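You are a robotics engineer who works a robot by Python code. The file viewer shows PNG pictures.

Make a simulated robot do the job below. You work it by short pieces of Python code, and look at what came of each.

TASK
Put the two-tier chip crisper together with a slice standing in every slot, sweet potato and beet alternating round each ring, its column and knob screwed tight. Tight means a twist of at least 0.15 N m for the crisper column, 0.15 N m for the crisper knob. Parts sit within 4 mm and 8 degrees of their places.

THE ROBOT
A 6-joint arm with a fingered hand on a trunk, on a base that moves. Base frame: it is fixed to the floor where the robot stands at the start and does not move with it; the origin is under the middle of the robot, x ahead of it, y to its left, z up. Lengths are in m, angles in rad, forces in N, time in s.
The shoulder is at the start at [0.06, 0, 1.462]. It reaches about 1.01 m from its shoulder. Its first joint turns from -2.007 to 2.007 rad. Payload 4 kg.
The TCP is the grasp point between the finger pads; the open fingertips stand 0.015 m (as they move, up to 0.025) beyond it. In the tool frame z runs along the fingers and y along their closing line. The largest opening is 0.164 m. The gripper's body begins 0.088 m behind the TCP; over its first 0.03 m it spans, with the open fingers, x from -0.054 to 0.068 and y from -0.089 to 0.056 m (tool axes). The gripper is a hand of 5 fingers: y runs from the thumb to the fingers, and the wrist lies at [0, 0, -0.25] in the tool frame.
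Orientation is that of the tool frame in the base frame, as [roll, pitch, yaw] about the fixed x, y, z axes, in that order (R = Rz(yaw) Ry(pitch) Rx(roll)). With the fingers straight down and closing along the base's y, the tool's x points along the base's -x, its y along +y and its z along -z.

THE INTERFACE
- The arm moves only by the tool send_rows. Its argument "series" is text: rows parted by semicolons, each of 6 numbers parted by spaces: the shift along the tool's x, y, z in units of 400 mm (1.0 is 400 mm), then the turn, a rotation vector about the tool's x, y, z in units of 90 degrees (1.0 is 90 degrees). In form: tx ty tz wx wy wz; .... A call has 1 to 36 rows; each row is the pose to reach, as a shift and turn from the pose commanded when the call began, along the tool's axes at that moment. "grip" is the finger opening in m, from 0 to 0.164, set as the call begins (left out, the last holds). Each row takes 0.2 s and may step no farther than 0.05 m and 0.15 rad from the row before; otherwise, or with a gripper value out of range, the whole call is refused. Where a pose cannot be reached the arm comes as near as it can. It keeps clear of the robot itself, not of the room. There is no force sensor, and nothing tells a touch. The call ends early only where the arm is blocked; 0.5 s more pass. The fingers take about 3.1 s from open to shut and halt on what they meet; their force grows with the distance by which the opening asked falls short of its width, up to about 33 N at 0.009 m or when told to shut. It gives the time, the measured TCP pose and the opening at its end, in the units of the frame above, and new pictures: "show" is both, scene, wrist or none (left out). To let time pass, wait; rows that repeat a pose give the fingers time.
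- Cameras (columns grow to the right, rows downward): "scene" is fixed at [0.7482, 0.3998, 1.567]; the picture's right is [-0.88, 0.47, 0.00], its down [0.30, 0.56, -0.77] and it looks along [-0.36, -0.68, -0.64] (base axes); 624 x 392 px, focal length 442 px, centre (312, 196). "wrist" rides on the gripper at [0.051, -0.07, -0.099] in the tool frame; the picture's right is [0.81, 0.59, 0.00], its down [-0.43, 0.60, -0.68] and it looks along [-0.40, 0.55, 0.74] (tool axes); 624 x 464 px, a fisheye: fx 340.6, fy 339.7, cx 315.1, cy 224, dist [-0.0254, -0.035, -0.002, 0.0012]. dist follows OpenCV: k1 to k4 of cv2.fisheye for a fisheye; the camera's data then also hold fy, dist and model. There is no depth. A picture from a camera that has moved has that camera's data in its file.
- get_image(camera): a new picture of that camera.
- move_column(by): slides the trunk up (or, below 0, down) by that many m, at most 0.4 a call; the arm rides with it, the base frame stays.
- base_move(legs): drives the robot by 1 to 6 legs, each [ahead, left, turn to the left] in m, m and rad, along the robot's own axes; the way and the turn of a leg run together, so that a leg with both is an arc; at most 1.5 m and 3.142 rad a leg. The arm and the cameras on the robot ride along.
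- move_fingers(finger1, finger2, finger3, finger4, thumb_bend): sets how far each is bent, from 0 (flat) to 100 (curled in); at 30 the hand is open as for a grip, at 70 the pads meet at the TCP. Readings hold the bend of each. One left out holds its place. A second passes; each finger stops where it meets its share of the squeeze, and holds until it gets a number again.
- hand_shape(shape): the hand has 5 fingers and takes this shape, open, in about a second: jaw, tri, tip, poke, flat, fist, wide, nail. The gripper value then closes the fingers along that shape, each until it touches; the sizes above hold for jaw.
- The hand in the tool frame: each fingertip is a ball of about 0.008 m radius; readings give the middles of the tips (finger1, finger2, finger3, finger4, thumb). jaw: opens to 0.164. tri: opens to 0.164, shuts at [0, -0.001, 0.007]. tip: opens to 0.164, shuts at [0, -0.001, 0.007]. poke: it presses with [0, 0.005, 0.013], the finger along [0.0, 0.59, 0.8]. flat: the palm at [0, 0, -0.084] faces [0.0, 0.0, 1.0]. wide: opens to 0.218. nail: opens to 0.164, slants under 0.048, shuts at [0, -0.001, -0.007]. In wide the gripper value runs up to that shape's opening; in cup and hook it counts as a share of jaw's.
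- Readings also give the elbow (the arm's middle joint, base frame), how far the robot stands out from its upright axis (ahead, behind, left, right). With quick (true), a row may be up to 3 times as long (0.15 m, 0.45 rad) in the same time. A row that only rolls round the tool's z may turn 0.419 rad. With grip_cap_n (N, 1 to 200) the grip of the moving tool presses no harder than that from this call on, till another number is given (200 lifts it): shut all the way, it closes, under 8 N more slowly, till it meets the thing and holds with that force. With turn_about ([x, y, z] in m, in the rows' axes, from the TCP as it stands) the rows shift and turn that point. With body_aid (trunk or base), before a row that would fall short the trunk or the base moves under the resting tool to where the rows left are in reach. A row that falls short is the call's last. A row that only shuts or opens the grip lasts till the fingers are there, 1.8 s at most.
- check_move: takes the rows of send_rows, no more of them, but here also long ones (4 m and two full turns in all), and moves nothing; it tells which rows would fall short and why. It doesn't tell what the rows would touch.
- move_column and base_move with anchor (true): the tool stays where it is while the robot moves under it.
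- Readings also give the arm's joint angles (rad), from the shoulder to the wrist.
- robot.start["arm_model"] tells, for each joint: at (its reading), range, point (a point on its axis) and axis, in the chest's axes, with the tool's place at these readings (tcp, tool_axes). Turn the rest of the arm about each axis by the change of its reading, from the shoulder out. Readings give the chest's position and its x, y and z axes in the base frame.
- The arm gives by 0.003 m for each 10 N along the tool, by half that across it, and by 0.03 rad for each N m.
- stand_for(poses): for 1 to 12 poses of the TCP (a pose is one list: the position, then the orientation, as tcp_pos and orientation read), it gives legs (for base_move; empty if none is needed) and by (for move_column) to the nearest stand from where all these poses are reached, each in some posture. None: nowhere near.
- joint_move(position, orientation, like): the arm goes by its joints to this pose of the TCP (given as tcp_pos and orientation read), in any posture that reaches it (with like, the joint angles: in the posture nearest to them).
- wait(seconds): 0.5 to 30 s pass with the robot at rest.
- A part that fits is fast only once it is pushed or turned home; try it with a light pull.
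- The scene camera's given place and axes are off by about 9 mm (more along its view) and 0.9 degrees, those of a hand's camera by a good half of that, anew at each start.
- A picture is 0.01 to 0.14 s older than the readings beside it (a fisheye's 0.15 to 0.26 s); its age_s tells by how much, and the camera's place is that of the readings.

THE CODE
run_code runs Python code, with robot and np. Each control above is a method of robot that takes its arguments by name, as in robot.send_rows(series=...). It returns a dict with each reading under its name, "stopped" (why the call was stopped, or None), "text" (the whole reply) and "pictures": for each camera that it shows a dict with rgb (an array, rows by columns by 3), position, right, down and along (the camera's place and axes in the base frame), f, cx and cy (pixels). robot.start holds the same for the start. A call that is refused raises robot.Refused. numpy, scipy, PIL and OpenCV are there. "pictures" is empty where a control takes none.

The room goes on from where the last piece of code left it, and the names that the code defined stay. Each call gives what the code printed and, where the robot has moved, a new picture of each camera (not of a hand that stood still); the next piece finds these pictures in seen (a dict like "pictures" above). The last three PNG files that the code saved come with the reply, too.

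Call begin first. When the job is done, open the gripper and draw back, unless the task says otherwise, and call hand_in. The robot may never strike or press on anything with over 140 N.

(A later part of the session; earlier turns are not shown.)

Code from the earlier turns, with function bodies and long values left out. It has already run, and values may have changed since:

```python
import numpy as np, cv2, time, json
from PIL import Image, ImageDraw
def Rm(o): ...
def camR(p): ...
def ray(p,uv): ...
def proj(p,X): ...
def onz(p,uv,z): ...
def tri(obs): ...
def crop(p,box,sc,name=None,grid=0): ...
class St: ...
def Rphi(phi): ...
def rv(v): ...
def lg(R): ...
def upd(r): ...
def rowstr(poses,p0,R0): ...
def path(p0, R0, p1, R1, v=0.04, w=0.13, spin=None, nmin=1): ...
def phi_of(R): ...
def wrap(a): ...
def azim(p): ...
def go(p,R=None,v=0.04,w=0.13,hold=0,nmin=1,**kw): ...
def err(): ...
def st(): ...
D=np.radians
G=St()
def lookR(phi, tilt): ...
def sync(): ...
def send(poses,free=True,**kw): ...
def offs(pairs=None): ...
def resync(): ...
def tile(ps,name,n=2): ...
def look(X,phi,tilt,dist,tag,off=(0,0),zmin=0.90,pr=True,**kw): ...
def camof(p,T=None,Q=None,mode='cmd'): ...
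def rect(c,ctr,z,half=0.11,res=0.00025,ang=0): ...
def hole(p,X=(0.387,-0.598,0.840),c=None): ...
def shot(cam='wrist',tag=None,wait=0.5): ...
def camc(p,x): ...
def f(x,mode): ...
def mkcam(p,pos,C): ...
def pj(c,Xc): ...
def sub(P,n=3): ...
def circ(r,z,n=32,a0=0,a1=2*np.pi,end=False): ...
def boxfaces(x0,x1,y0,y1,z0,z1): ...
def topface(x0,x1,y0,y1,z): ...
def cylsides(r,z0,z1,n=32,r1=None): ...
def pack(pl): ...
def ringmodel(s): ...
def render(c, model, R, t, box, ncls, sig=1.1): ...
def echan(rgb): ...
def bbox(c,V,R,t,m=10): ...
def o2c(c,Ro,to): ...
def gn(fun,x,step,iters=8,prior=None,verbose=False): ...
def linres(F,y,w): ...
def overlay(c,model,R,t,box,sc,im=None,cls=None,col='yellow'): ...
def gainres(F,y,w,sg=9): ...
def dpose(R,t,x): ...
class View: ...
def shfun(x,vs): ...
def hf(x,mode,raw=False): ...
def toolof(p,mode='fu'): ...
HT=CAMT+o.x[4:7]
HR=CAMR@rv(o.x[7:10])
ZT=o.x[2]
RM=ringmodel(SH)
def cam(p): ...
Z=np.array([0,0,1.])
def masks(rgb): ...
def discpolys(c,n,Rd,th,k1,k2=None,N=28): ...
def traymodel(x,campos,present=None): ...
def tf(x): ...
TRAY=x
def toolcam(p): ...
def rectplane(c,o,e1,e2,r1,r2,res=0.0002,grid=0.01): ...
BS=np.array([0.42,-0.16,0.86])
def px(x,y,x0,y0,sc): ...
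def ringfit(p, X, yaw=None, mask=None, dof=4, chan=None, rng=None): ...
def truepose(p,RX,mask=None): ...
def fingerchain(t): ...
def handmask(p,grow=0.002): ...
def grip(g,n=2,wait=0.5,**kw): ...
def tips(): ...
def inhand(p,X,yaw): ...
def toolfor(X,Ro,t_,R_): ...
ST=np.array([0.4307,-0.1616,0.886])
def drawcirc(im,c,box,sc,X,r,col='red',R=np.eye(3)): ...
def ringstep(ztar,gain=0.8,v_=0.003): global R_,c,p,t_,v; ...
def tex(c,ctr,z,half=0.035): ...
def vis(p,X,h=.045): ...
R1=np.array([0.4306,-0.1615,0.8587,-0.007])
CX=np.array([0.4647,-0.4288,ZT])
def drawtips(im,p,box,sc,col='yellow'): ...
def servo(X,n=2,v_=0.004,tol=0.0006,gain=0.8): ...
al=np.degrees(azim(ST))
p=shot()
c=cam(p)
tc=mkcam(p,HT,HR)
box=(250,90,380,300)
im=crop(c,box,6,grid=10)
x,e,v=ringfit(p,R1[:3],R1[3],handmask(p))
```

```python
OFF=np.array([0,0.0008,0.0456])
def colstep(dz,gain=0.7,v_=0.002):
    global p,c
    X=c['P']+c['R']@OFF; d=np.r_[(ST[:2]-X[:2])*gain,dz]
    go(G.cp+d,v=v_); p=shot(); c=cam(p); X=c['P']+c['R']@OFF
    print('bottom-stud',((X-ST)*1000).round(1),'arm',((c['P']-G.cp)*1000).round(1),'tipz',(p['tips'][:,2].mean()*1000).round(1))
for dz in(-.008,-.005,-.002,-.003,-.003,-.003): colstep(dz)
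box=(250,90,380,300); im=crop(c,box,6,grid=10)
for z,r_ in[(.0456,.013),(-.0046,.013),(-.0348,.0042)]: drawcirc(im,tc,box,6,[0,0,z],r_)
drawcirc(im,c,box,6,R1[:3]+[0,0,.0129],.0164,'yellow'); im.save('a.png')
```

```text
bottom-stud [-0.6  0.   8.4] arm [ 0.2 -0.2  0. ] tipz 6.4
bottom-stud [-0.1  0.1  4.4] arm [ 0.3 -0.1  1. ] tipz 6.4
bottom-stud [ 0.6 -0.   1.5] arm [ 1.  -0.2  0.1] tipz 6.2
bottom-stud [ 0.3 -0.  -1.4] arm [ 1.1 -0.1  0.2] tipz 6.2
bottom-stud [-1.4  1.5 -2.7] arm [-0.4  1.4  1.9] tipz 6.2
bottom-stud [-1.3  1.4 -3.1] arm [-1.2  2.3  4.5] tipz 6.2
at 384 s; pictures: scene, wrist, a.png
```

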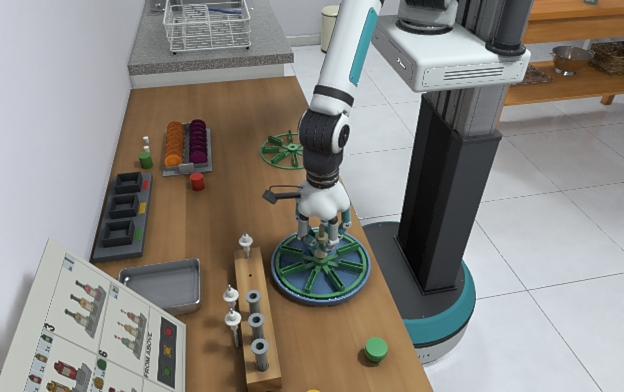

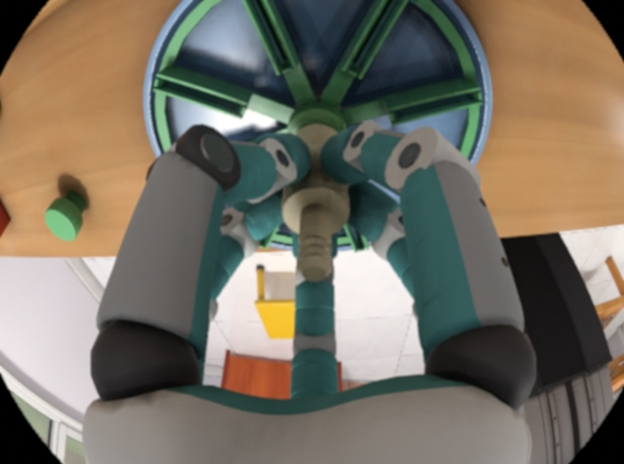

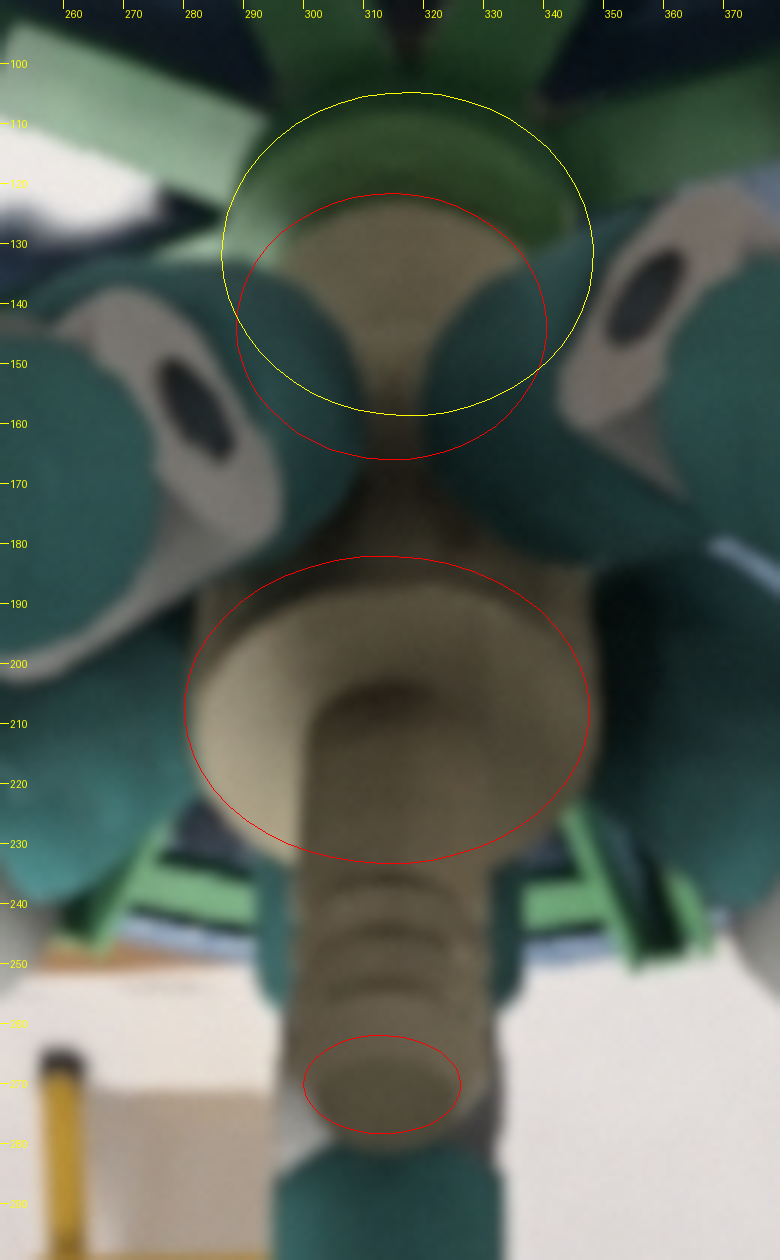

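```python
def status(tag=''):
    global p,c,Rn
    p=shot(); c=cam(p); x,e,v=ringfit(p,Rn[:3],Rn[3],handmask(p)); Rn=x; X=c['P']+c['R']@OFF
    print(tag,'phi %.0f q7 %.2f'%(np.degrees(phi_of(c['R'])),G.q[6]),'bottom-ring',((X-x[:3])*1000).round(1),'ring',((x[:3]-R1[:3])*1000).round(1),'yaw %.1f'%np.degrees(x[3]),'arm',((c['P']-G.cp)*1000).round(1),np.degrees(lg(c['R']@G.cR.T)).round(2),'gap',G.r['finger_gap'])
    return X-x[:3]
def turn(deg,dz=0.,dxy=(0,0),w=6.,**kw):
    n=int(max(1,np.ceil(abs(deg)/w))); ax=G.cp+G.cR@np.array([OFF[0],OFF[1],0]); ps=[]
    for i in range(1,n+1):
        Q=rv([0,0,-D(deg)*i/n]); ps.append((ax+Q@(G.cp-ax)+np.array([dxy[0],dxy[1],dz])*i/n,Q@G.cR))
    return send(ps,free=False,**kw)
Rn=R1.copy(); status('pressed')
go(G.cp+[-0.0006,0.0008,0.002],v=0.002); status('eased')
for i in range(3):
    turn(40,-0.0003); status()
```

```text
pressed phi -165 q7 -2.81 bottom-ring [-0.1  0.1 24.5] ring [-1.1  1.3 -0.3] yaw -0.4 arm [-1.2  2.3  4.5] [ 0.31 -0.17 -0.14] gap 0.0198
eased phi -165 q7 -2.80 bottom-ring [-0.1  0.2 24.5] ring [-1.1  1.3 -0.2] yaw -0.3 arm [-0.6  1.7  2.6] [ 0.26 -0.15 -0.12] gap 0.0199
 phi 155 q7 -2.10 bottom-ring [ 0.   0.1 24.3] ring [-0.4  0.2 -0.3] yaw -0.4 arm [0.3 0.9 2.5] [-0.15  0.03 -0.  ] gap 0.0197
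 phi 115 q7 -1.41 bottom-ring [ 0.   0.1 23.7] ring [-0.1 -0.1 -0.8] yaw -0.5 arm [0.6 0.4 1.7] [ 0.02  0.07 -0.09] gap 0.0197
 phi 75 q7 -0.71 bottom-ring [ 0.3 -0.1 23.5] ring [ 0.1 -0.1  0. ] yaw -0.4 arm [1.1 0.1 2.7] [ 0.15 -0.02 -0.01] gap 0.0197
at 393 s; pictures: scene, wrist
```

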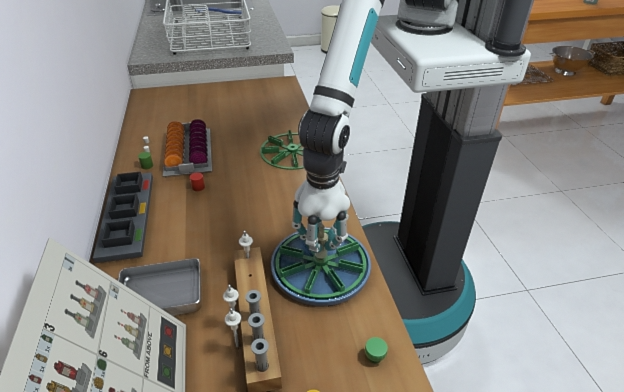

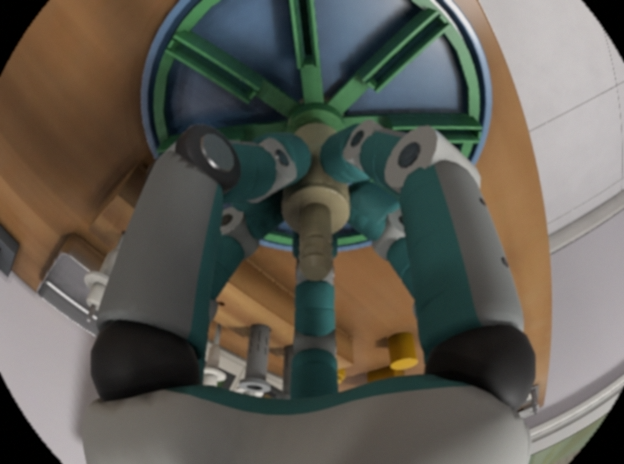

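```python
for i in range(2):
    turn(100,-0.0006); status()
go(G.cp+[0,0,0.0015],v=0.002)
grip(0.040,n=2); tips()
status('open')
box=(250,90,380,300); im=crop(c,box,6,grid=10)
for z,r_ in[(.0456,.013),(-.0046,.013),(-.0348,.0042)]: drawcirc(im,tc,box,6,[0,0,z],r_)
drawcirc(im,c,box,6,Rn[:3]+[0,0,.0129],.0164,'yellow'); im.save('a.png')
```

```text
phi -25 q7 1.05 bottom-ring [ 0.2 -0.4 22.1] ring [ 0.   0.4 -1. ] yaw -0.3 arm [0.8 0.4 0.9] [ 0.03 -0.06 -0.18] gap 0.0209
 phi -125 q7 2.79 bottom-ring [-0.4 -0.6 21.1] ring [-0.2 -0.5 -0.1] yaw -0.3 arm [ 0.1 -0.8  1.4] [ 0.15 -0.08 -0.16] gap 0.0207
gap 0.0388 tips [[25.6, -9.1, 6.1], [15.7, 23.2, 5.6], [-16.5, 23.0, 7.0], [-27.5, -8.3, 6.6], [-0.3, -27.9, 6.4]]
open phi -125 q7 2.79 bottom-ring [-0.4 -0.4 22. ] ring [ 0.4 -0.5 -0.1] yaw -0.3 arm [ 0.6 -0.5  0.8] [ 0.09 -0.14  0.01] gap 0.0388
at 404 s; pictures: scene, wrist, a.png
```

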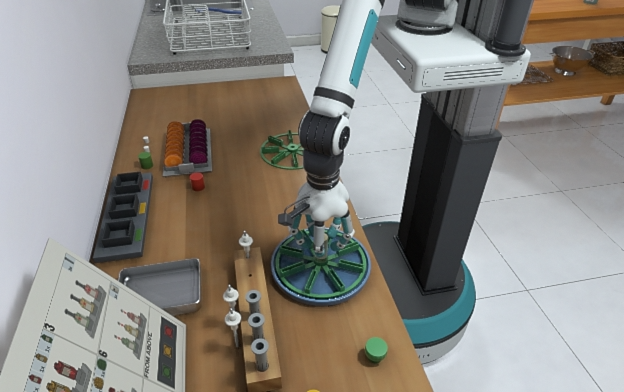

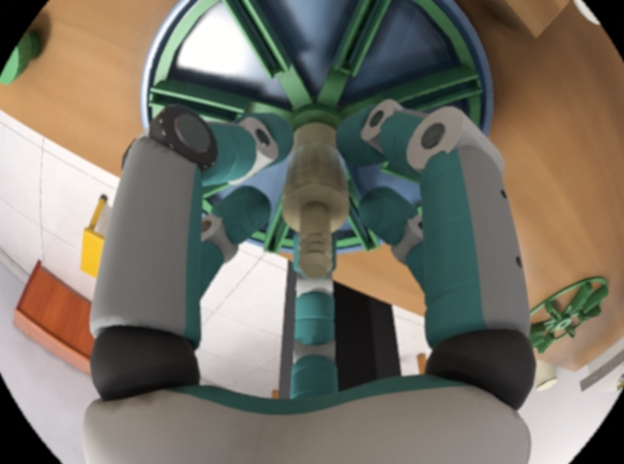

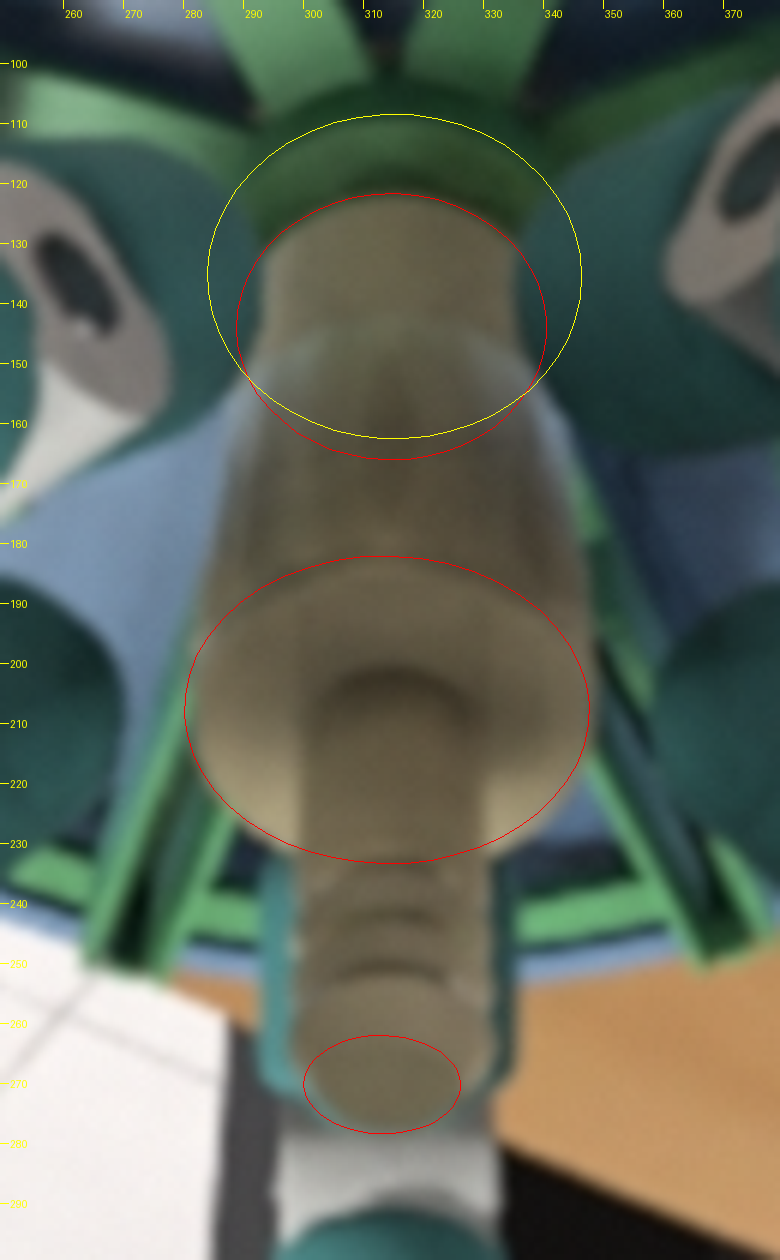

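```python
OFF=np.array([0,0.0003,0.0456])
def stroke(cap=12,steps=(160,160),press=0.001):
    turn(-320,w=12); e=status('back')
    go(G.cp+[-e[0]*.7,-e[1]*.7,0],v=0.002)
    grip(0.0,n=3,grip_cap_n=cap)
    for i,a in enumerate(steps):
        turn(a,-0.004*a/360-(press if i==0 else 0)); status()
def release(up=0.001):
    go(G.cp+[0,0,up],v=0.002); grip(0.040,n=2)
stroke(); release(); stroke(); release(); status('open')
box=(250,90,380,300); im=crop(c,box,6,grid=10)
for z,r_ in[(.0456,.013),(-.0046,.013),(-.0348,.0042)]: drawcirc(im,tc,box,6,[0,0,z],r_)
drawcirc(im,c,box,6,Rn[:3]+[0,0,.0129],.0164,'yellow'); im.save('a.png')
```

```text
back phi -164 q7 -2.80 bottom-ring [ 0.5  0.4 22.2] ring [ 1.3  0.7 -0.4] yaw -0.4 arm [2.  1.1 0.7] [ 0.   -0.18  0.2 ] gap 0.0388
 phi 36 q7 -0.01 bottom-ring [-0.9 -0.2 20.1] ring [ 0.1  0.9 -0.4] yaw -0.3 arm [0.1 0.9 1.3] [-0.01  0.21  0.13] gap 0.0201
 phi -125 q7 2.79 bottom-ring [ 0.4  0.  18.1] ring [ 0.2  0.7 -0.4] yaw -0.3 arm [1.1 0.9 1.1] [ 0.15 -0.28  0.03] gap 0.0203
back phi -165 q7 -2.80 bottom-ring [ 0.3  0.2 18.7] ring [-0.5  0.3 -1. ] yaw -0.5 arm [0.6 0.8 0.2] [ 0.05  0.12 -0.08] gap 0.0401
 phi 36 q7 -0.01 bottom-ring [-0.5 -1.  16.4] ring [-1.1  0.3 -0.6] yaw -0.5 arm [-0.5 -0.4  1.1] [0.13 0.16 0.05] gap 0.0202
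 phi -125 q7 2.79 bottom-ring [-0.   0.2 14.5] ring [-0.4 -0.6 -0.2] yaw -0.5 arm [ 0.4 -0.   1.3] [ 0.11 -0.17 -0.02] gap 0.0202
open phi -124 q7 2.79 bottom-ring [-0.6 -0.1 15.2] ring [ 1.1  0.3 -0.8] yaw -0.6 arm [1.3 0.7 0.4] [ 0.   -0.23  0.11] gap 0.0399
at 456 s; pictures: scene, wrist, a.png
```

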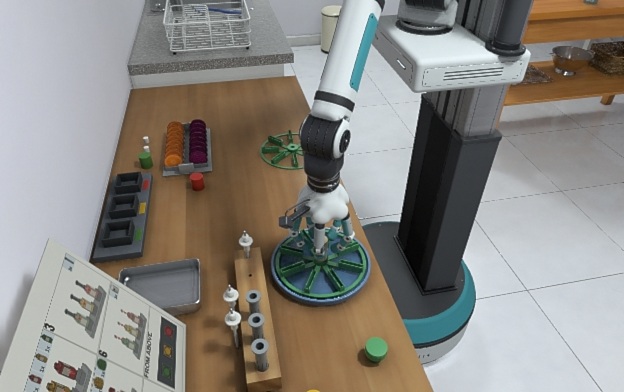

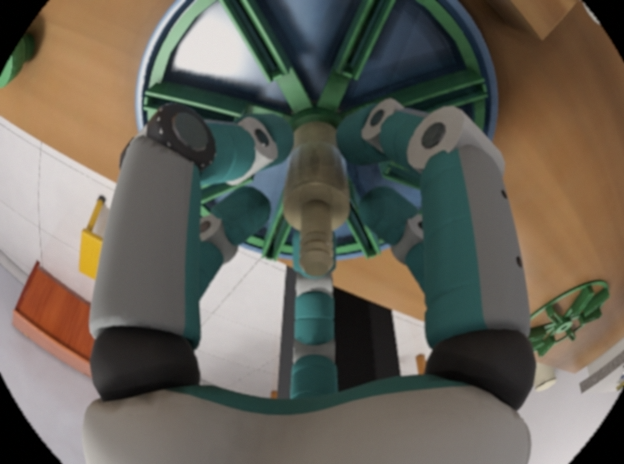

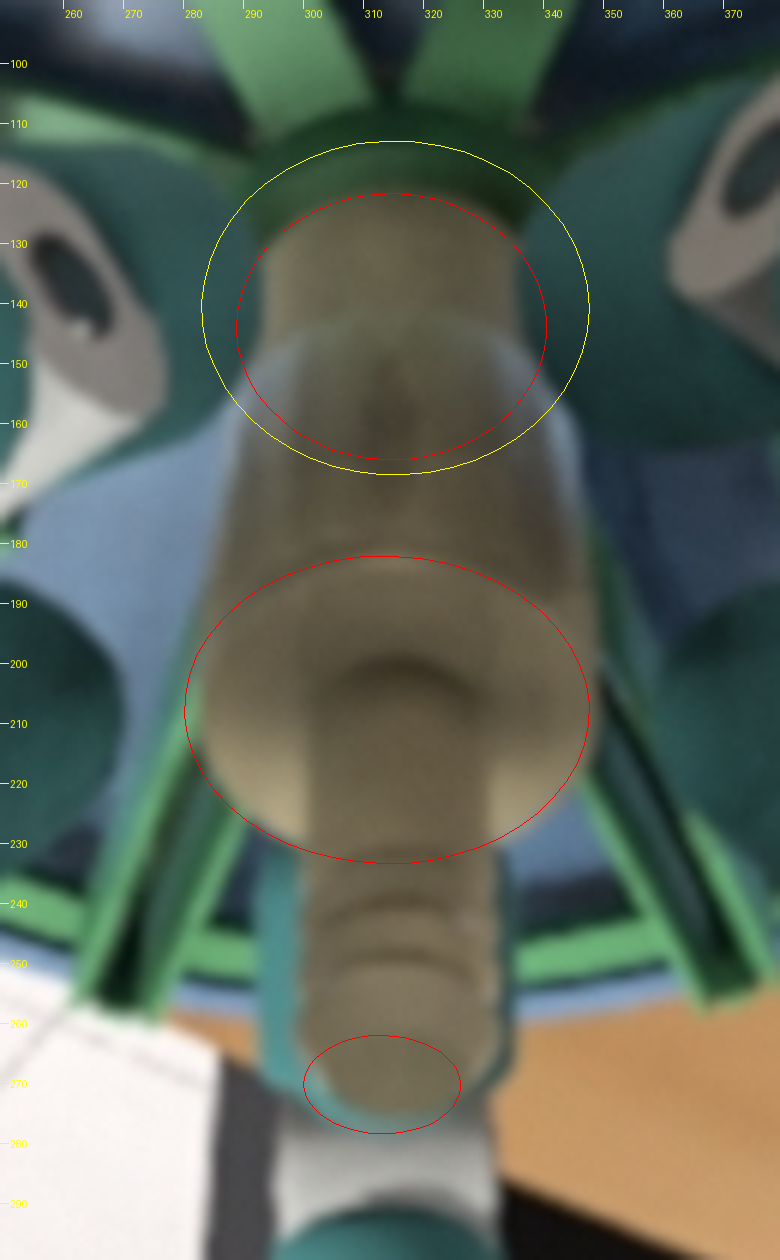

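```python
def az(): 
    t=np.array(G.r['fingertips']); a=np.degrees(np.arctan2(t[:,1],t[:,0]))-np.array([-18,54,126,-162,-90]); return a.round(0),a.mean().round(1)
turn(-320,w=12); e=status('back')
go(G.cp+[-e[0]*.7,-e[1]*.7,-0.0005],v=0.002)
grip(0.0,n=3,grip_cap_n=20); status('grip'); print(az())
TP=[p]
for i in range(8):
    turn(20,-0.004*20/360-(0.001 if i==0 else 0),w=4); status(); print('   ',az()); TP.append(p)
```

```text
back phi -164 q7 -2.81 bottom-ring [ 0.4 -0.7 15.7] ring [-0.6 -0.6  0.4] yaw -0.6 arm [ 0.8 -0.9  2.1] [0.02 0.11 0.06] gap 0.0399
grip phi -164 q7 -2.80 bottom-ring [-0.2  0.2 13.8] ring [ 0.1 -0.7  0.2] yaw -0.5 arm [ 1.2 -0.5  0.5] [-0.1   0.16  0.05] gap 0.0205
(array([-4.,  2.,  1.,  0.,  1.]), np.float64(0.0))
 phi 176 q7 -2.45 bottom-ring [-0.5  0.3 13.6] ring [ 0.6 -0.4 -0.6] yaw -0.6 arm [ 1.1 -0.1  0.7] [-0.09 -0.17  0.13] gap 0.0203
    (array([-6.,  5.,  3.,  2.,  1.]), np.float64(1.2))
 phi 156 q7 -2.10 bottom-ring [-0.5  0.3 13.6] ring [ 0.7  0.4 -0.5] yaw -0.7 arm [1.3 0.9 1.1] [-0.22 -0.1   0.18] gap 0.0201
    (array([-5.,  1.,  2.,  1.,  1.]), np.float64(-0.1))
 phi 135 q7 -1.76 bottom-ring [ 0.1  0.3 13.2] ring [ 0.2 -0.3 -0.3] yaw -0.6 arm [ 1.6 -0.2  1.1] [ 0.23  0.07 -0.19] gap 0.0205
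    (array([-1.,  2.,  2.,  2.,  1.]), np.float64(1.1))
 phi 116 q7 -1.40 bottom-ring [ 0.1  0.5 13.2] ring [-0.2 -0.6 -0.4] yaw -0.6 arm [ 1.  -0.3  1.2] [ 0.12 -0.15  0.09] gap 0.0203
    (array([-4., -3.,  4.,  2.,  2.]), np.float64(0.1))
 phi 95 q7 -1.05 bottom-ring [ 0.2  0.2 13.1] ring [-0.  -0.6 -0.3] yaw -0.6 arm [ 1.3 -0.5  1.4] [ 0.05 -0.05 -0.14] gap 0.02
    (array([-1.,  2.,  4.,  2.,  0.]), np.float64(1.5))
 phi 76 q7 -0.70 bottom-ring [ 0.3  0.2 12.7] ring [-0.3 -1.3 -0.7] yaw -0.6 arm [ 1.1 -1.2  0.9] [-0.03 -0.02  0.09] gap 0.0199
    (array([-4.,  1.,  4.,  2.,  0.]), np.float64(0.7))
 phi 56 q7 -0.36 bottom-ring [ 0.6 -0.4 12.7] ring [-0.6 -0.8 -0.2] yaw -1.1 arm [ 1.1 -1.2  1.6] [-0.06 -0.03  0.46] gap 0.0197
    (array([-4., -3., -3., -0.,  0.]), np.float64(-1.9))
 phi 36 q7 -0.01 bottom-ring [ 0.5 -0.7 12.4] ring [-0.9 -0.7 -0.1] yaw -1.8 arm [ 0.9 -1.5  1.5] [-0.01  0.13  0.48] gap 0.0201
    (array([-8., -7., -4., -4.,  0.]), np.float64(-4.7))
at 483 s; pictures: scene, wrist
```

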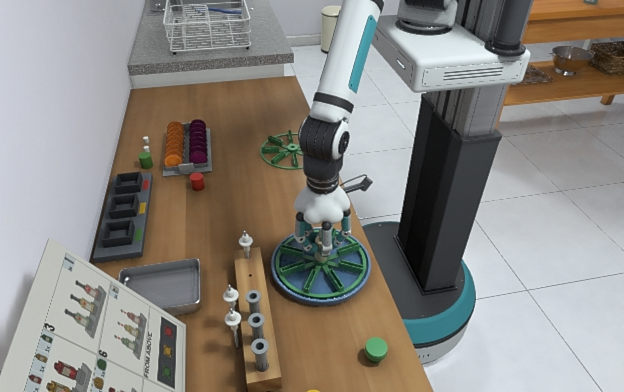

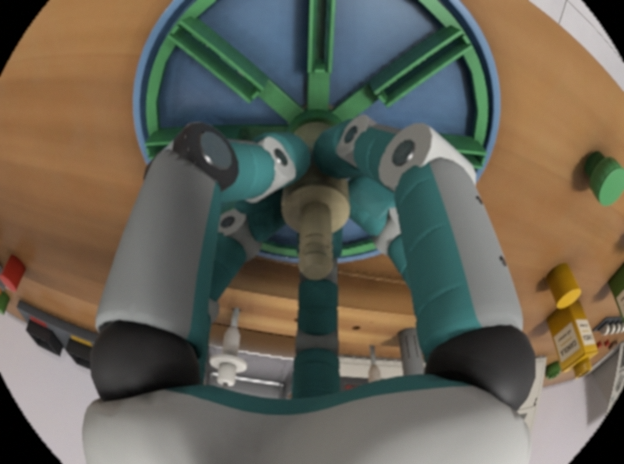

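```python
for i in range(2):
    turn(10,-0.0003,w=3); status(); print('   ',az(), np.degrees(lg(toolof(p,'rd')[1]@G.cR.T)).round(2), np.degrees(lg(toolof(p,'cam')[1]@G.cR.T)).round(2)); TP.append(p)
tile([crop(q,(240,90,390,300),2.8) for q in(TP[5],TP[6],TP[7],TP[8],TP[9],TP[10])],'a.png',3)
```

```text
phi 26 q7 0.15 bottom-ring [ 0.4 -0.4 12.3] ring [-1.5  1.5  0.1] yaw -4.5 arm [0.3 0.8 2. ] [0.3  0.19 0.92] gap 0.0201
    (array([-5., -7., -4., -3.,  0.]), np.float64(-3.8)) [0.22 0.21 0.91] [0.39 0.17 0.93]
 phi 16 q7 0.34 bottom-ring [-0.9  1.4 12.3] ring [-0.5 -1.  -0.2] yaw -17.8 arm [-0.5  0.3  2. ] [ 0.14 -0.29  0.58] gap 0.0199
    (array([13.,  6.,  6., 24., -1.]), np.float64(9.3)) [ 0.09 -0.31  0.54] [ 0.19 -0.26  0.62]
at 487 s; pictures: scene, wrist, a.png
```

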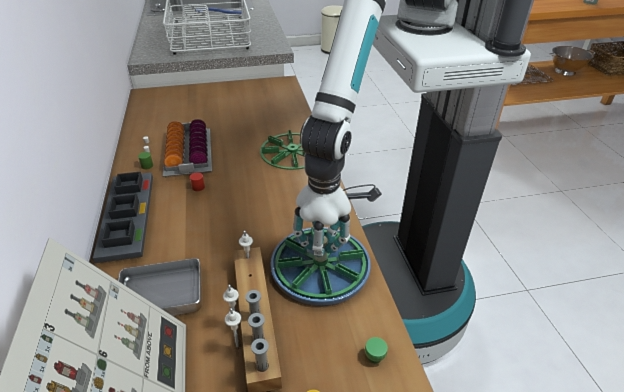

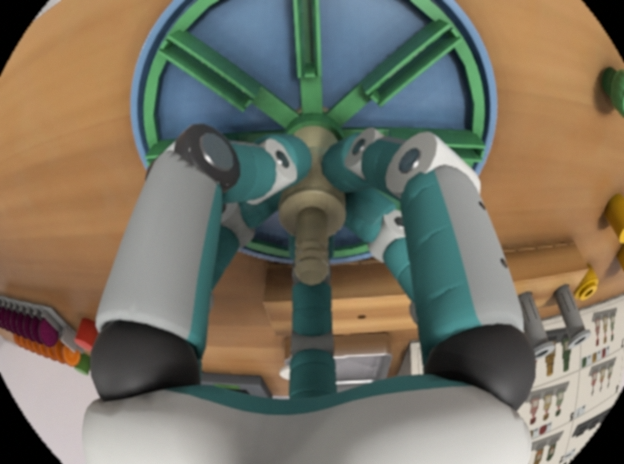

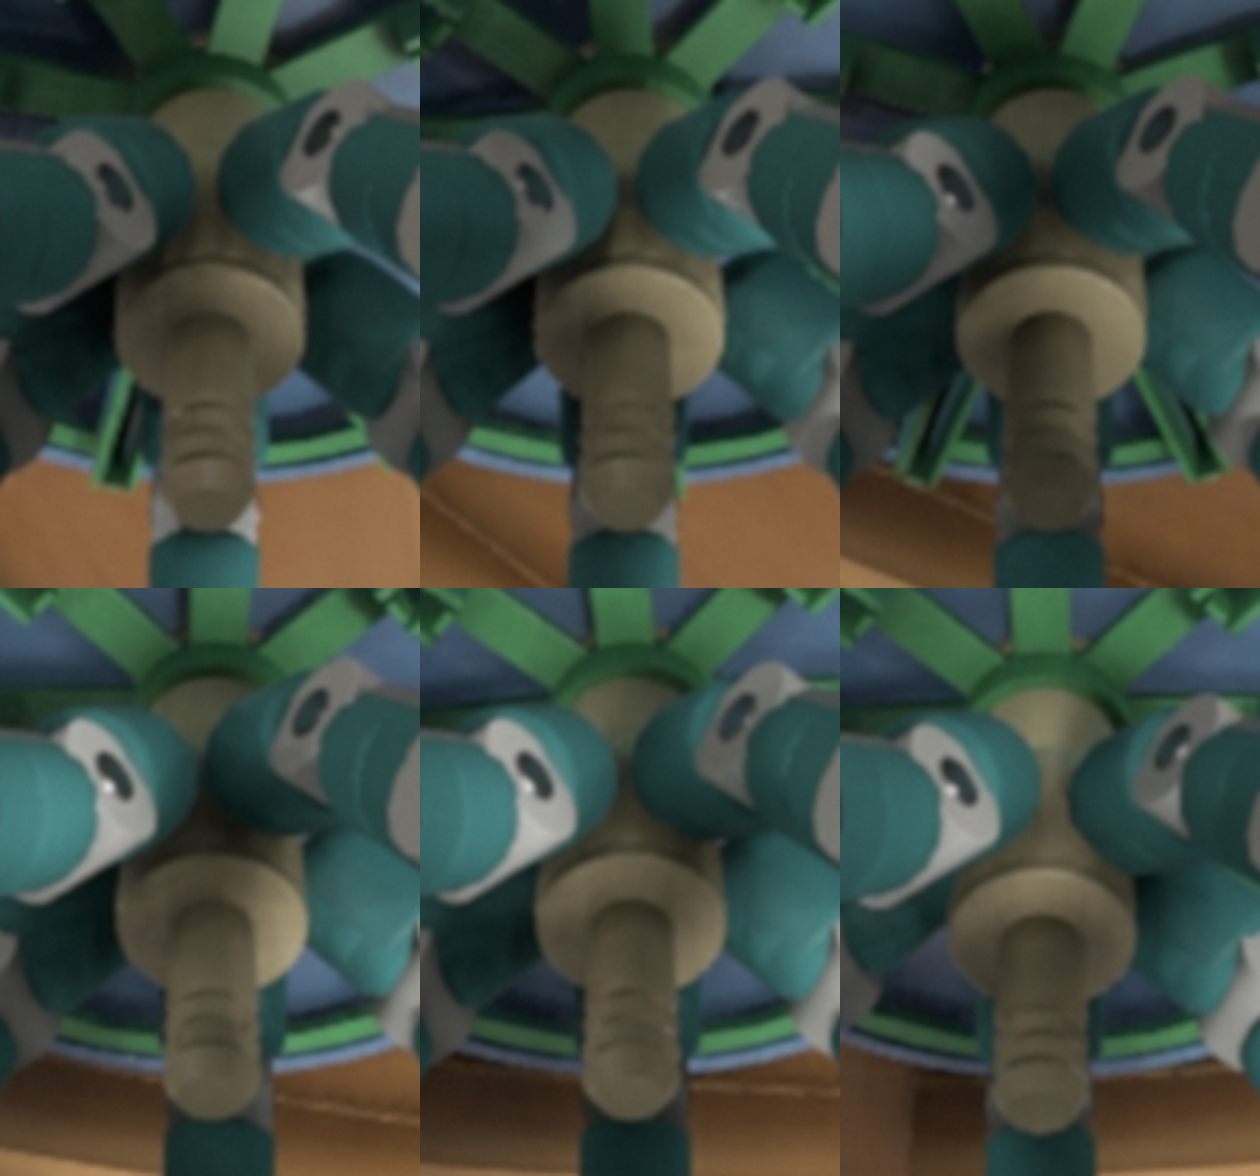

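```python
go(G.cp+[0,0,0.001],v=0.002); grip(0.045,n=2); status('open')
go(G.cp+[0,0,0.08],v=0.008); upd(robot.hand_shape(shape='wide'))
a=look(BS,D(60),0,0.2,'s8',off=(0,-0.2),zmin=0.985,v=0.02)
b=look(BS,D(140),0,0.2,'s9',off=(0,-0.2),zmin=0.985,v=0.02)
xs=[]
for k in['s8','s9']:
    x,e,v=ringfit(G.pics[k],Rn[:3],Rn[3]); c=cam(G.pics[k]); v.fit(RM); xs.append(x); print(k,x,e,c['position']+camR(c)@v.t,np.degrees(lg(camR(c)@v.R)))
R1=np.mean(xs,0); ims=[]
for k in['s8','s9']:
    c=cam(G.pics[k]); u=proj(c,R1[:3]+[0,0,.05])[0].astype(int); box=(u[0]-45,u[1]-65,u[0]+45,u[1]+65); im=crop(c,box,7,grid=10)
    for z,r_ in[(.0129,.013),(.0631,.013),(.0933,.0042)]: drawcirc(im,c,box,7,R1[:3]+[0,0,z],r_)
    ims.append(im)
tile(ims,'a.png')
```

```text
open phi 16 q7 0.35 bottom-ring [-0.8  1.6 12. ] ring [-0.9 -1.3 -0. ] yaw -17.5 arm [-0.8  0.1  0.9] [ 0.25 -0.36  0.08] gap 0.0466
s8 d 0.266 e [0.6 1.2 2.6] [ 0.16 -0.02  0.06] cam [ 2.8 -0.1  2.7] [0.14 0.04 0.12] [-0.92  0.67  0.    1.83  0.01  0.63 -0.41]
s9 d 0.263 e [-0.5 -0.4  1.6] [ 0.04 -0.31 -0.  ] cam [0.5 0.3 1.8] [-0.15 -0.24 -0.04] [-0.81  0.74  0.    1.7  -0.    0.69 -1.9 ]
s8 [ 0.4318 -0.1626  0.8587 -0.3068] 3.5930731 [ 0.4318 -0.1626  0.8587] [ -0.      -0.     -17.5766]
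s9 [ 0.431  -0.1627  0.8587 -0.3064] 4.358766 [ 0.431  -0.1627  0.8587] [  0.0323  -0.0388 -17.5782]
at 499 s; pictures: scene, wrist, a.png
```

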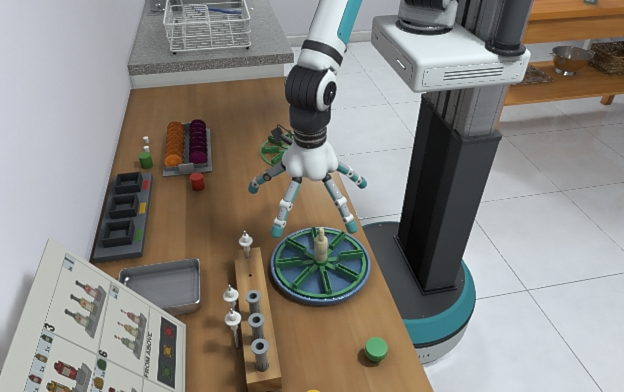

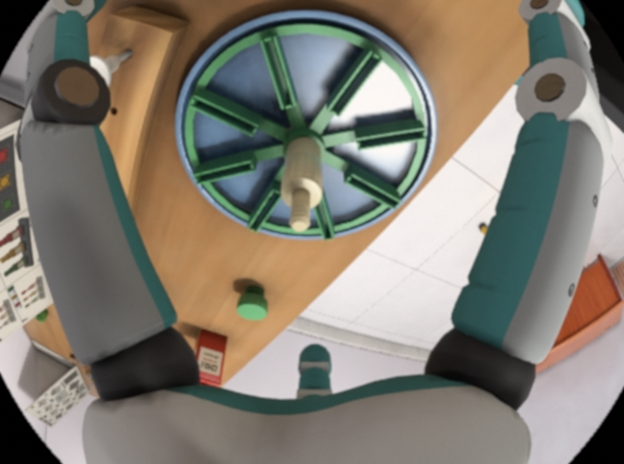

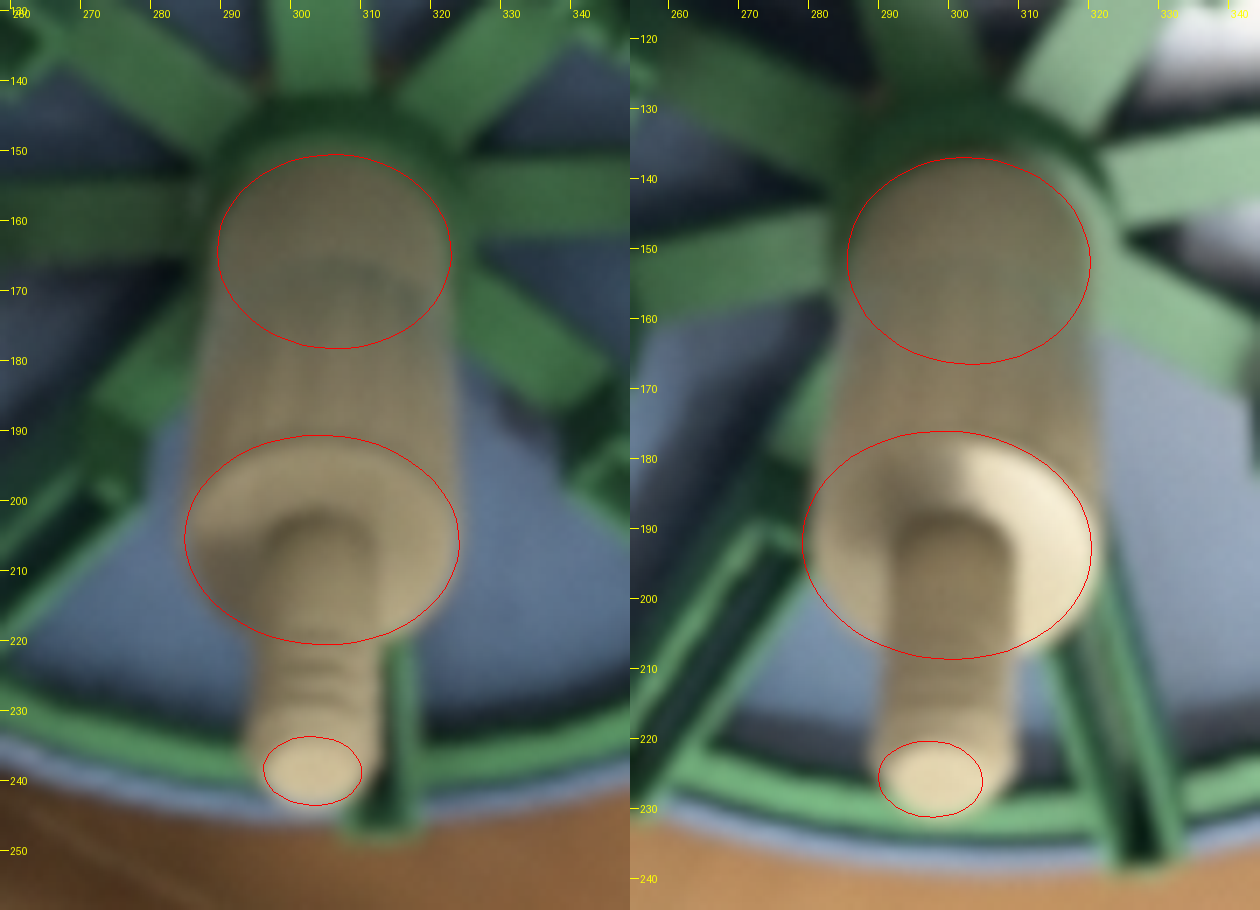

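```python
go([0.45,-0.40,1.04],D(20)); go([0.50,-0.60,1.0],D(-105.8))
upd(robot.hand_shape(shape='tip'))
def T_(s_): print(s_,G.r['time_s'],G.r['shape'],G.r['bend'],end=' '); tips()
grip(0.03,grip_cap_n=10); T_('30')
grip(0.014); T_('14')
upd(robot.wait(seconds=1)); T_('w')
ims=[shot()]
upd(robot.move_fingers(finger1=0,finger4=0)); T_('f14')
upd(robot.move_fingers(finger2=70,finger3=70,thumb_bend=70)); T_('70'); ims.append(shot()); T_('w')
upd(robot.move_fingers(finger2=66,finger3=66,thumb_bend=66)); T_('66'); ims.append(shot()); T_('w')
upd(robot.move_fingers(finger2=67,finger3=67,thumb_bend=62)); T_('67/62'); shot(); T_('w')
grip(0.014); T_('14')
grip(0.0); T_('0'); ims.append(shot()); T_('w')
grip(0.014); T_('14')
tile([crop(q,(200,90,430,300),2.7) for q in ims],'a.png')
```

```text
30 511.7 tip [0.0, 63.0, 63.0, 0.0, 62.0] gap 0.0312 tips [[113.7, -37.7, -11.0], [12.7, 17.7, 5.4], [-12.7, 19.3, 5.9], [-113.6, -36.9, -11.3], [0.2, -22.7, 6.0]]
14 513.7 tip [0.0, 67.0, 67.0, 0.0, 67.0] gap 0.0139 tips [[112.2, -36.0, -10.8], [9.4, 11.6, 6.3], [-9.0, 12.3, 5.2], [-112.5, -37.3, -10.8], [0.5, -14.3, 6.5]]
w 514.7 tip [0.0, 67.0, 67.0, 6.0, 67.0] gap 0.0139 tips [[112.9, -37.2, -11.4], [9.4, 11.6, 6.3], [-9.0, 12.3, 5.2], [-109.6, -35.7, -7.3], [0.5, -14.3, 6.5]]
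f14 516.0 fingers [0.0, 67.0, 67.0, 1.0, 67.0] gap 0.1042 tips [[114.7, -37.2, -14.6], [9.4, 11.6, 6.3], [-9.0, 12.3, 5.2], [-110.2, -36.4, -8.5], [0.5, -14.3, 6.5]]
70 517.3 fingers [0.0, 69.0, 69.0, 8.0, 70.0] gap 0.1061 tips [[114.7, -37.2, -14.6], [7.1, 7.7, 8.4], [-6.7, 6.5, 7.4], [-109.0, -35.6, -6.9], [0.2, -8.2, 7.1]]
w 517.8 fingers [0.0, 69.0, 69.0, 8.0, 70.0] gap 0.1061 tips [[114.7, -37.2, -14.6], [6.7, 7.2, 6.8], [-6.7, 6.5, 7.4], [-109.3, -36.1, -6.8], [0.2, -8.2, 7.1]]
66 518.9 fingers [0.0, 66.0, 66.0, 8.0, 66.0] gap 0.1039 tips [[114.7, -37.2, -14.6], [8.7, 13.3, 7.2], [-8.5, 13.5, 7.6], [-109.3, -36.1, -6.8], [-0.3, -16.6, 6.2]]
w 519.4 fingers [0.0, 66.0, 66.0, 8.0, 66.0] gap 0.1039 tips [[114.7, -37.2, -14.6], [9.0, 12.4, 6.7], [-8.5, 13.5, 7.6], [-109.3, -36.1, -6.8], [-0.3, -16.6, 6.2]]
67/62 520.3 fingers [0.0, 67.0, 67.0, 8.0, 62.0] gap 0.103 tips [[114.7, -37.2, -14.6], [8.2, 10.9, 6.3], [-7.7, 11.1, 6.8], [-109.3, -36.1, -6.8], [-0.3, -23.8, 7.1]]
w 520.8 fingers [0.0, 67.0, 67.0, 8.0, 62.0] gap 0.103 tips [[114.7, -37.2, -14.6], [7.6, 11.8, 6.3], [-7.7, 11.1, 6.8], [-109.3, -36.1, -6.8], [-0.3, -23.8, 5.5]]
14 522.2 tip [0.0, 67.0, 67.0, 5.0, 67.0] gap 0.0138 tips [[112.0, -36.3, -9.7], [8.1, 11.7, 6.1], [-9.4, 12.2, 6.7], [-109.5, -35.9, -7.9], [0.8, -14.7, 7.2]]
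0 524.2 tip [21.0, 68.0, 66.0, 20.0, 70.0] gap 0.0 tips [[97.0, -30.9, 1.8], [5.9, 3.8, 9.3], [-6.4, 4.2, 9.4], [-95.4, -31.3, 2.6], [0.2, -5.2, 7.5]]
w 524.9 tip [24.0, 69.0, 67.0, 16.0, 70.0] gap 0.0 tips [[91.1, -30.0, 4.4], [5.9, 3.8, 9.3], [-6.4, 4.2, 9.4], [-100.9, -31.7, 0.4], [0.2, -5.2, 7.5]]
14 527.2 tip [0.0, 67.0, 67.0, 0.0, 66.0] gap 0.0133 tips [[113.1, -37.3, -11.0], [8.5, 12.8, 6.6], [-9.0, 12.2, 6.9], [-112.8, -36.5, -11.2], [0.3, -15.3, 5.8]]
at 527 s; pictures: scene, wrist, a.png
```

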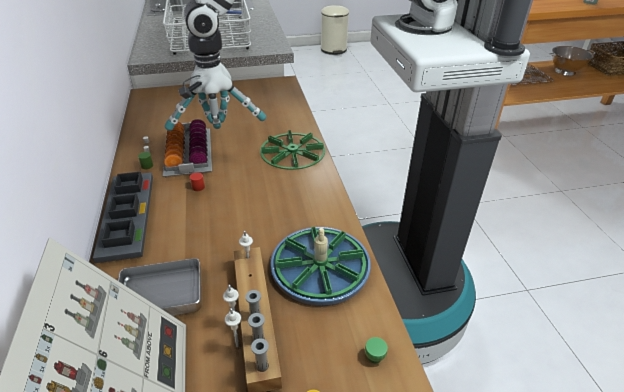

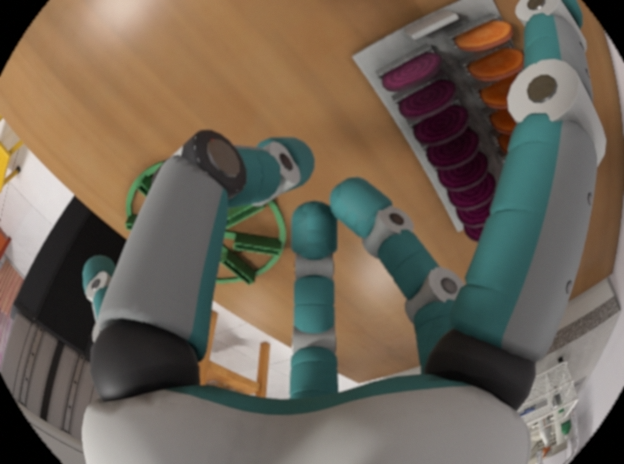

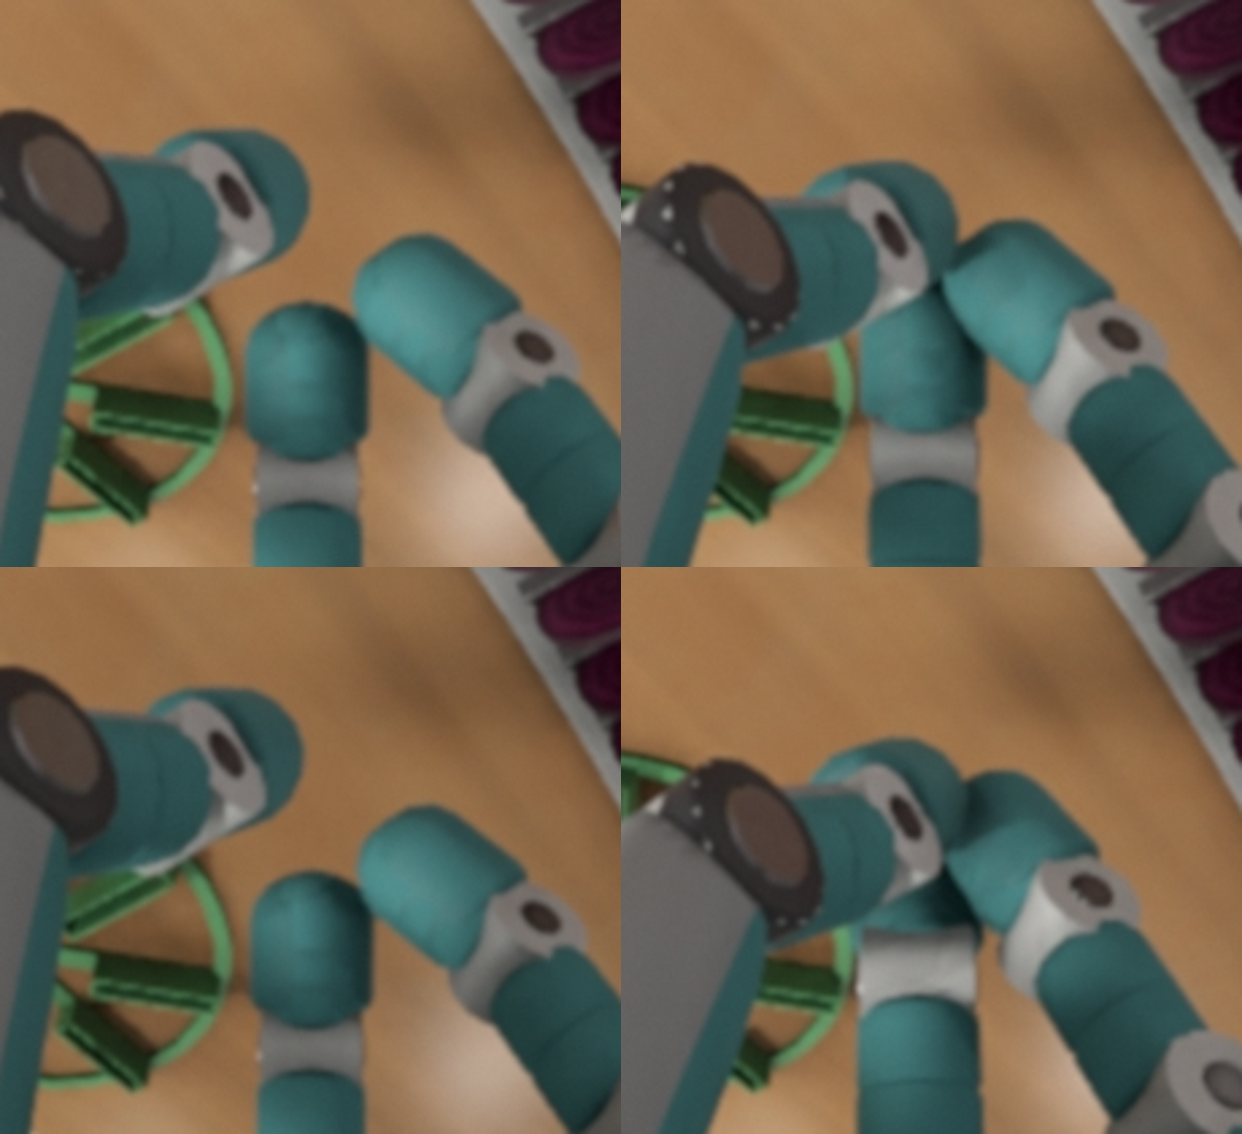

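```python
lib7=r'''
def slicepos(j,i,x=None):
    x=TRAY if x is None else x
    u=np.array([np.cos(x[3]),np.sin(x[3]),0]); v=np.array([-u[1],u[0],0])
    return x[:3]+u*x[5]*j-v*x[4]*i
def traymodel2(x,campos,present):
    u=np.array([np.cos(x[3]),np.sin(x[3]),0]); v=np.array([-u[1],u[0],0]); items=[]
    for j in range(2):
        for i in range(8):
            c=slicepos(j,i,x); pl=discpolys(c,v,x[6],x[7],j+1) if (j,i) in present else []
            w=c+v*np.sign((campos-c)@v)*0.003; zw=x[8]-x[2]
            pl.append((0,sub([w+u*.024+Z*zw,w-u*.024+Z*zw,w-u*.024-Z*.025,w+u*.024-Z*.025])))
            items.append((-abs((campos-c)@v)-0.01*abs((campos-c)@u),pl))
    items.sort(key=lambda a:a[0]); return pack([p for _,pl in items for p in pl])
def trayfit(p,j,i):
    c=cam(p); M=traymodel2(TRAY,c['position'],G.present); m=np.dstack(masks(p['rgb'])); u=proj(c,slicepos(j,i))[0].astype(int)
    b=(max(0,u[0]-110),max(0,u[1]-90),u[0]+110,u[1]+130); sl=(slice(b[1],b[3]),slice(b[0],b[2])); w=handmask(p)[sl]
    def f(x,sig=0.9):
        R,t=o2c(c,np.eye(3),[x[0],x[1],0]); return (render(c,M,R,t,b,2,sig)-m[sl])[w].ravel()
    x,e=gn(f,[0,0],[6e-4,6e-4],6)
    return np.r_[x,0],e,(c,M,b)
def fing(f,t=None,**kw):
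    a=dict(finger2=f,finger3=f,thumb_bend=f if t is None else t); a.update(kw); return upd(robot.move_fingers(**a))
'''
open('lib7.py','w').write(lib7); exec(lib7)
G.present={(j,i) for j in range(2) for i in range(8)}
PHT=TRAY[3]-np.pi/2; RT=Rphi(PHT); YS=-0.0012
fing(67.5,65,finger1=0,finger4=0); T_('pre')
j,i=0,0; S_=slicepos(j,i); tgt=S_-RT@[0,YS,0]
go([tgt[0],tgt[1],0.95],RT,v=0.02); go([tgt[0],tgt[1],0.913],v=0.006)
p=shot(); d_,e,(c,M,b)=trayfit(p,j,i); print(d_*1000,e,'slice in tool',c['R'].T@(S_+d_-c['P'])*1000); T_('hover')
im=crop(c,b,5); drawtips(im,p,b,5); 
M2=pack([(k,M[0][M[1][n]:M[1][n+1]]) for n,k in enumerate(M[2]) if M[1][n+1]-M[1][n]==28]); overlay(c,M2,*o2c(c,np.eye(3),d_),b,5,im,col='red').save('a.png')
```

```text
pre 528.1 fingers [0.0, 67.0, 67.0, 0.0, 65.0] gap 0.1003 tips [[113.1, -37.3, -11.0], [8.5, 12.8, 6.6], [-8.4, 11.4, 7.1], [-112.2, -36.4, -11.5], [-0.2, -17.9, 5.7]]
[-0.7906  0.1298  0.    ] 0.09388063 slice in tool [-2.3291 -1.4123 44.8209]
hover 531.7 fingers [0.0, 67.0, 67.0, 1.0, 65.0] gap 0.0998 tips [[112.0, -36.2, -11.7], [9.0, 10.8, 6.8], [-8.4, 11.4, 7.1], [-111.8, -36.6, -10.0], [-0.2, -17.9, 5.7]]
at 532 s; pictures: scene, wrist, a.png
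```

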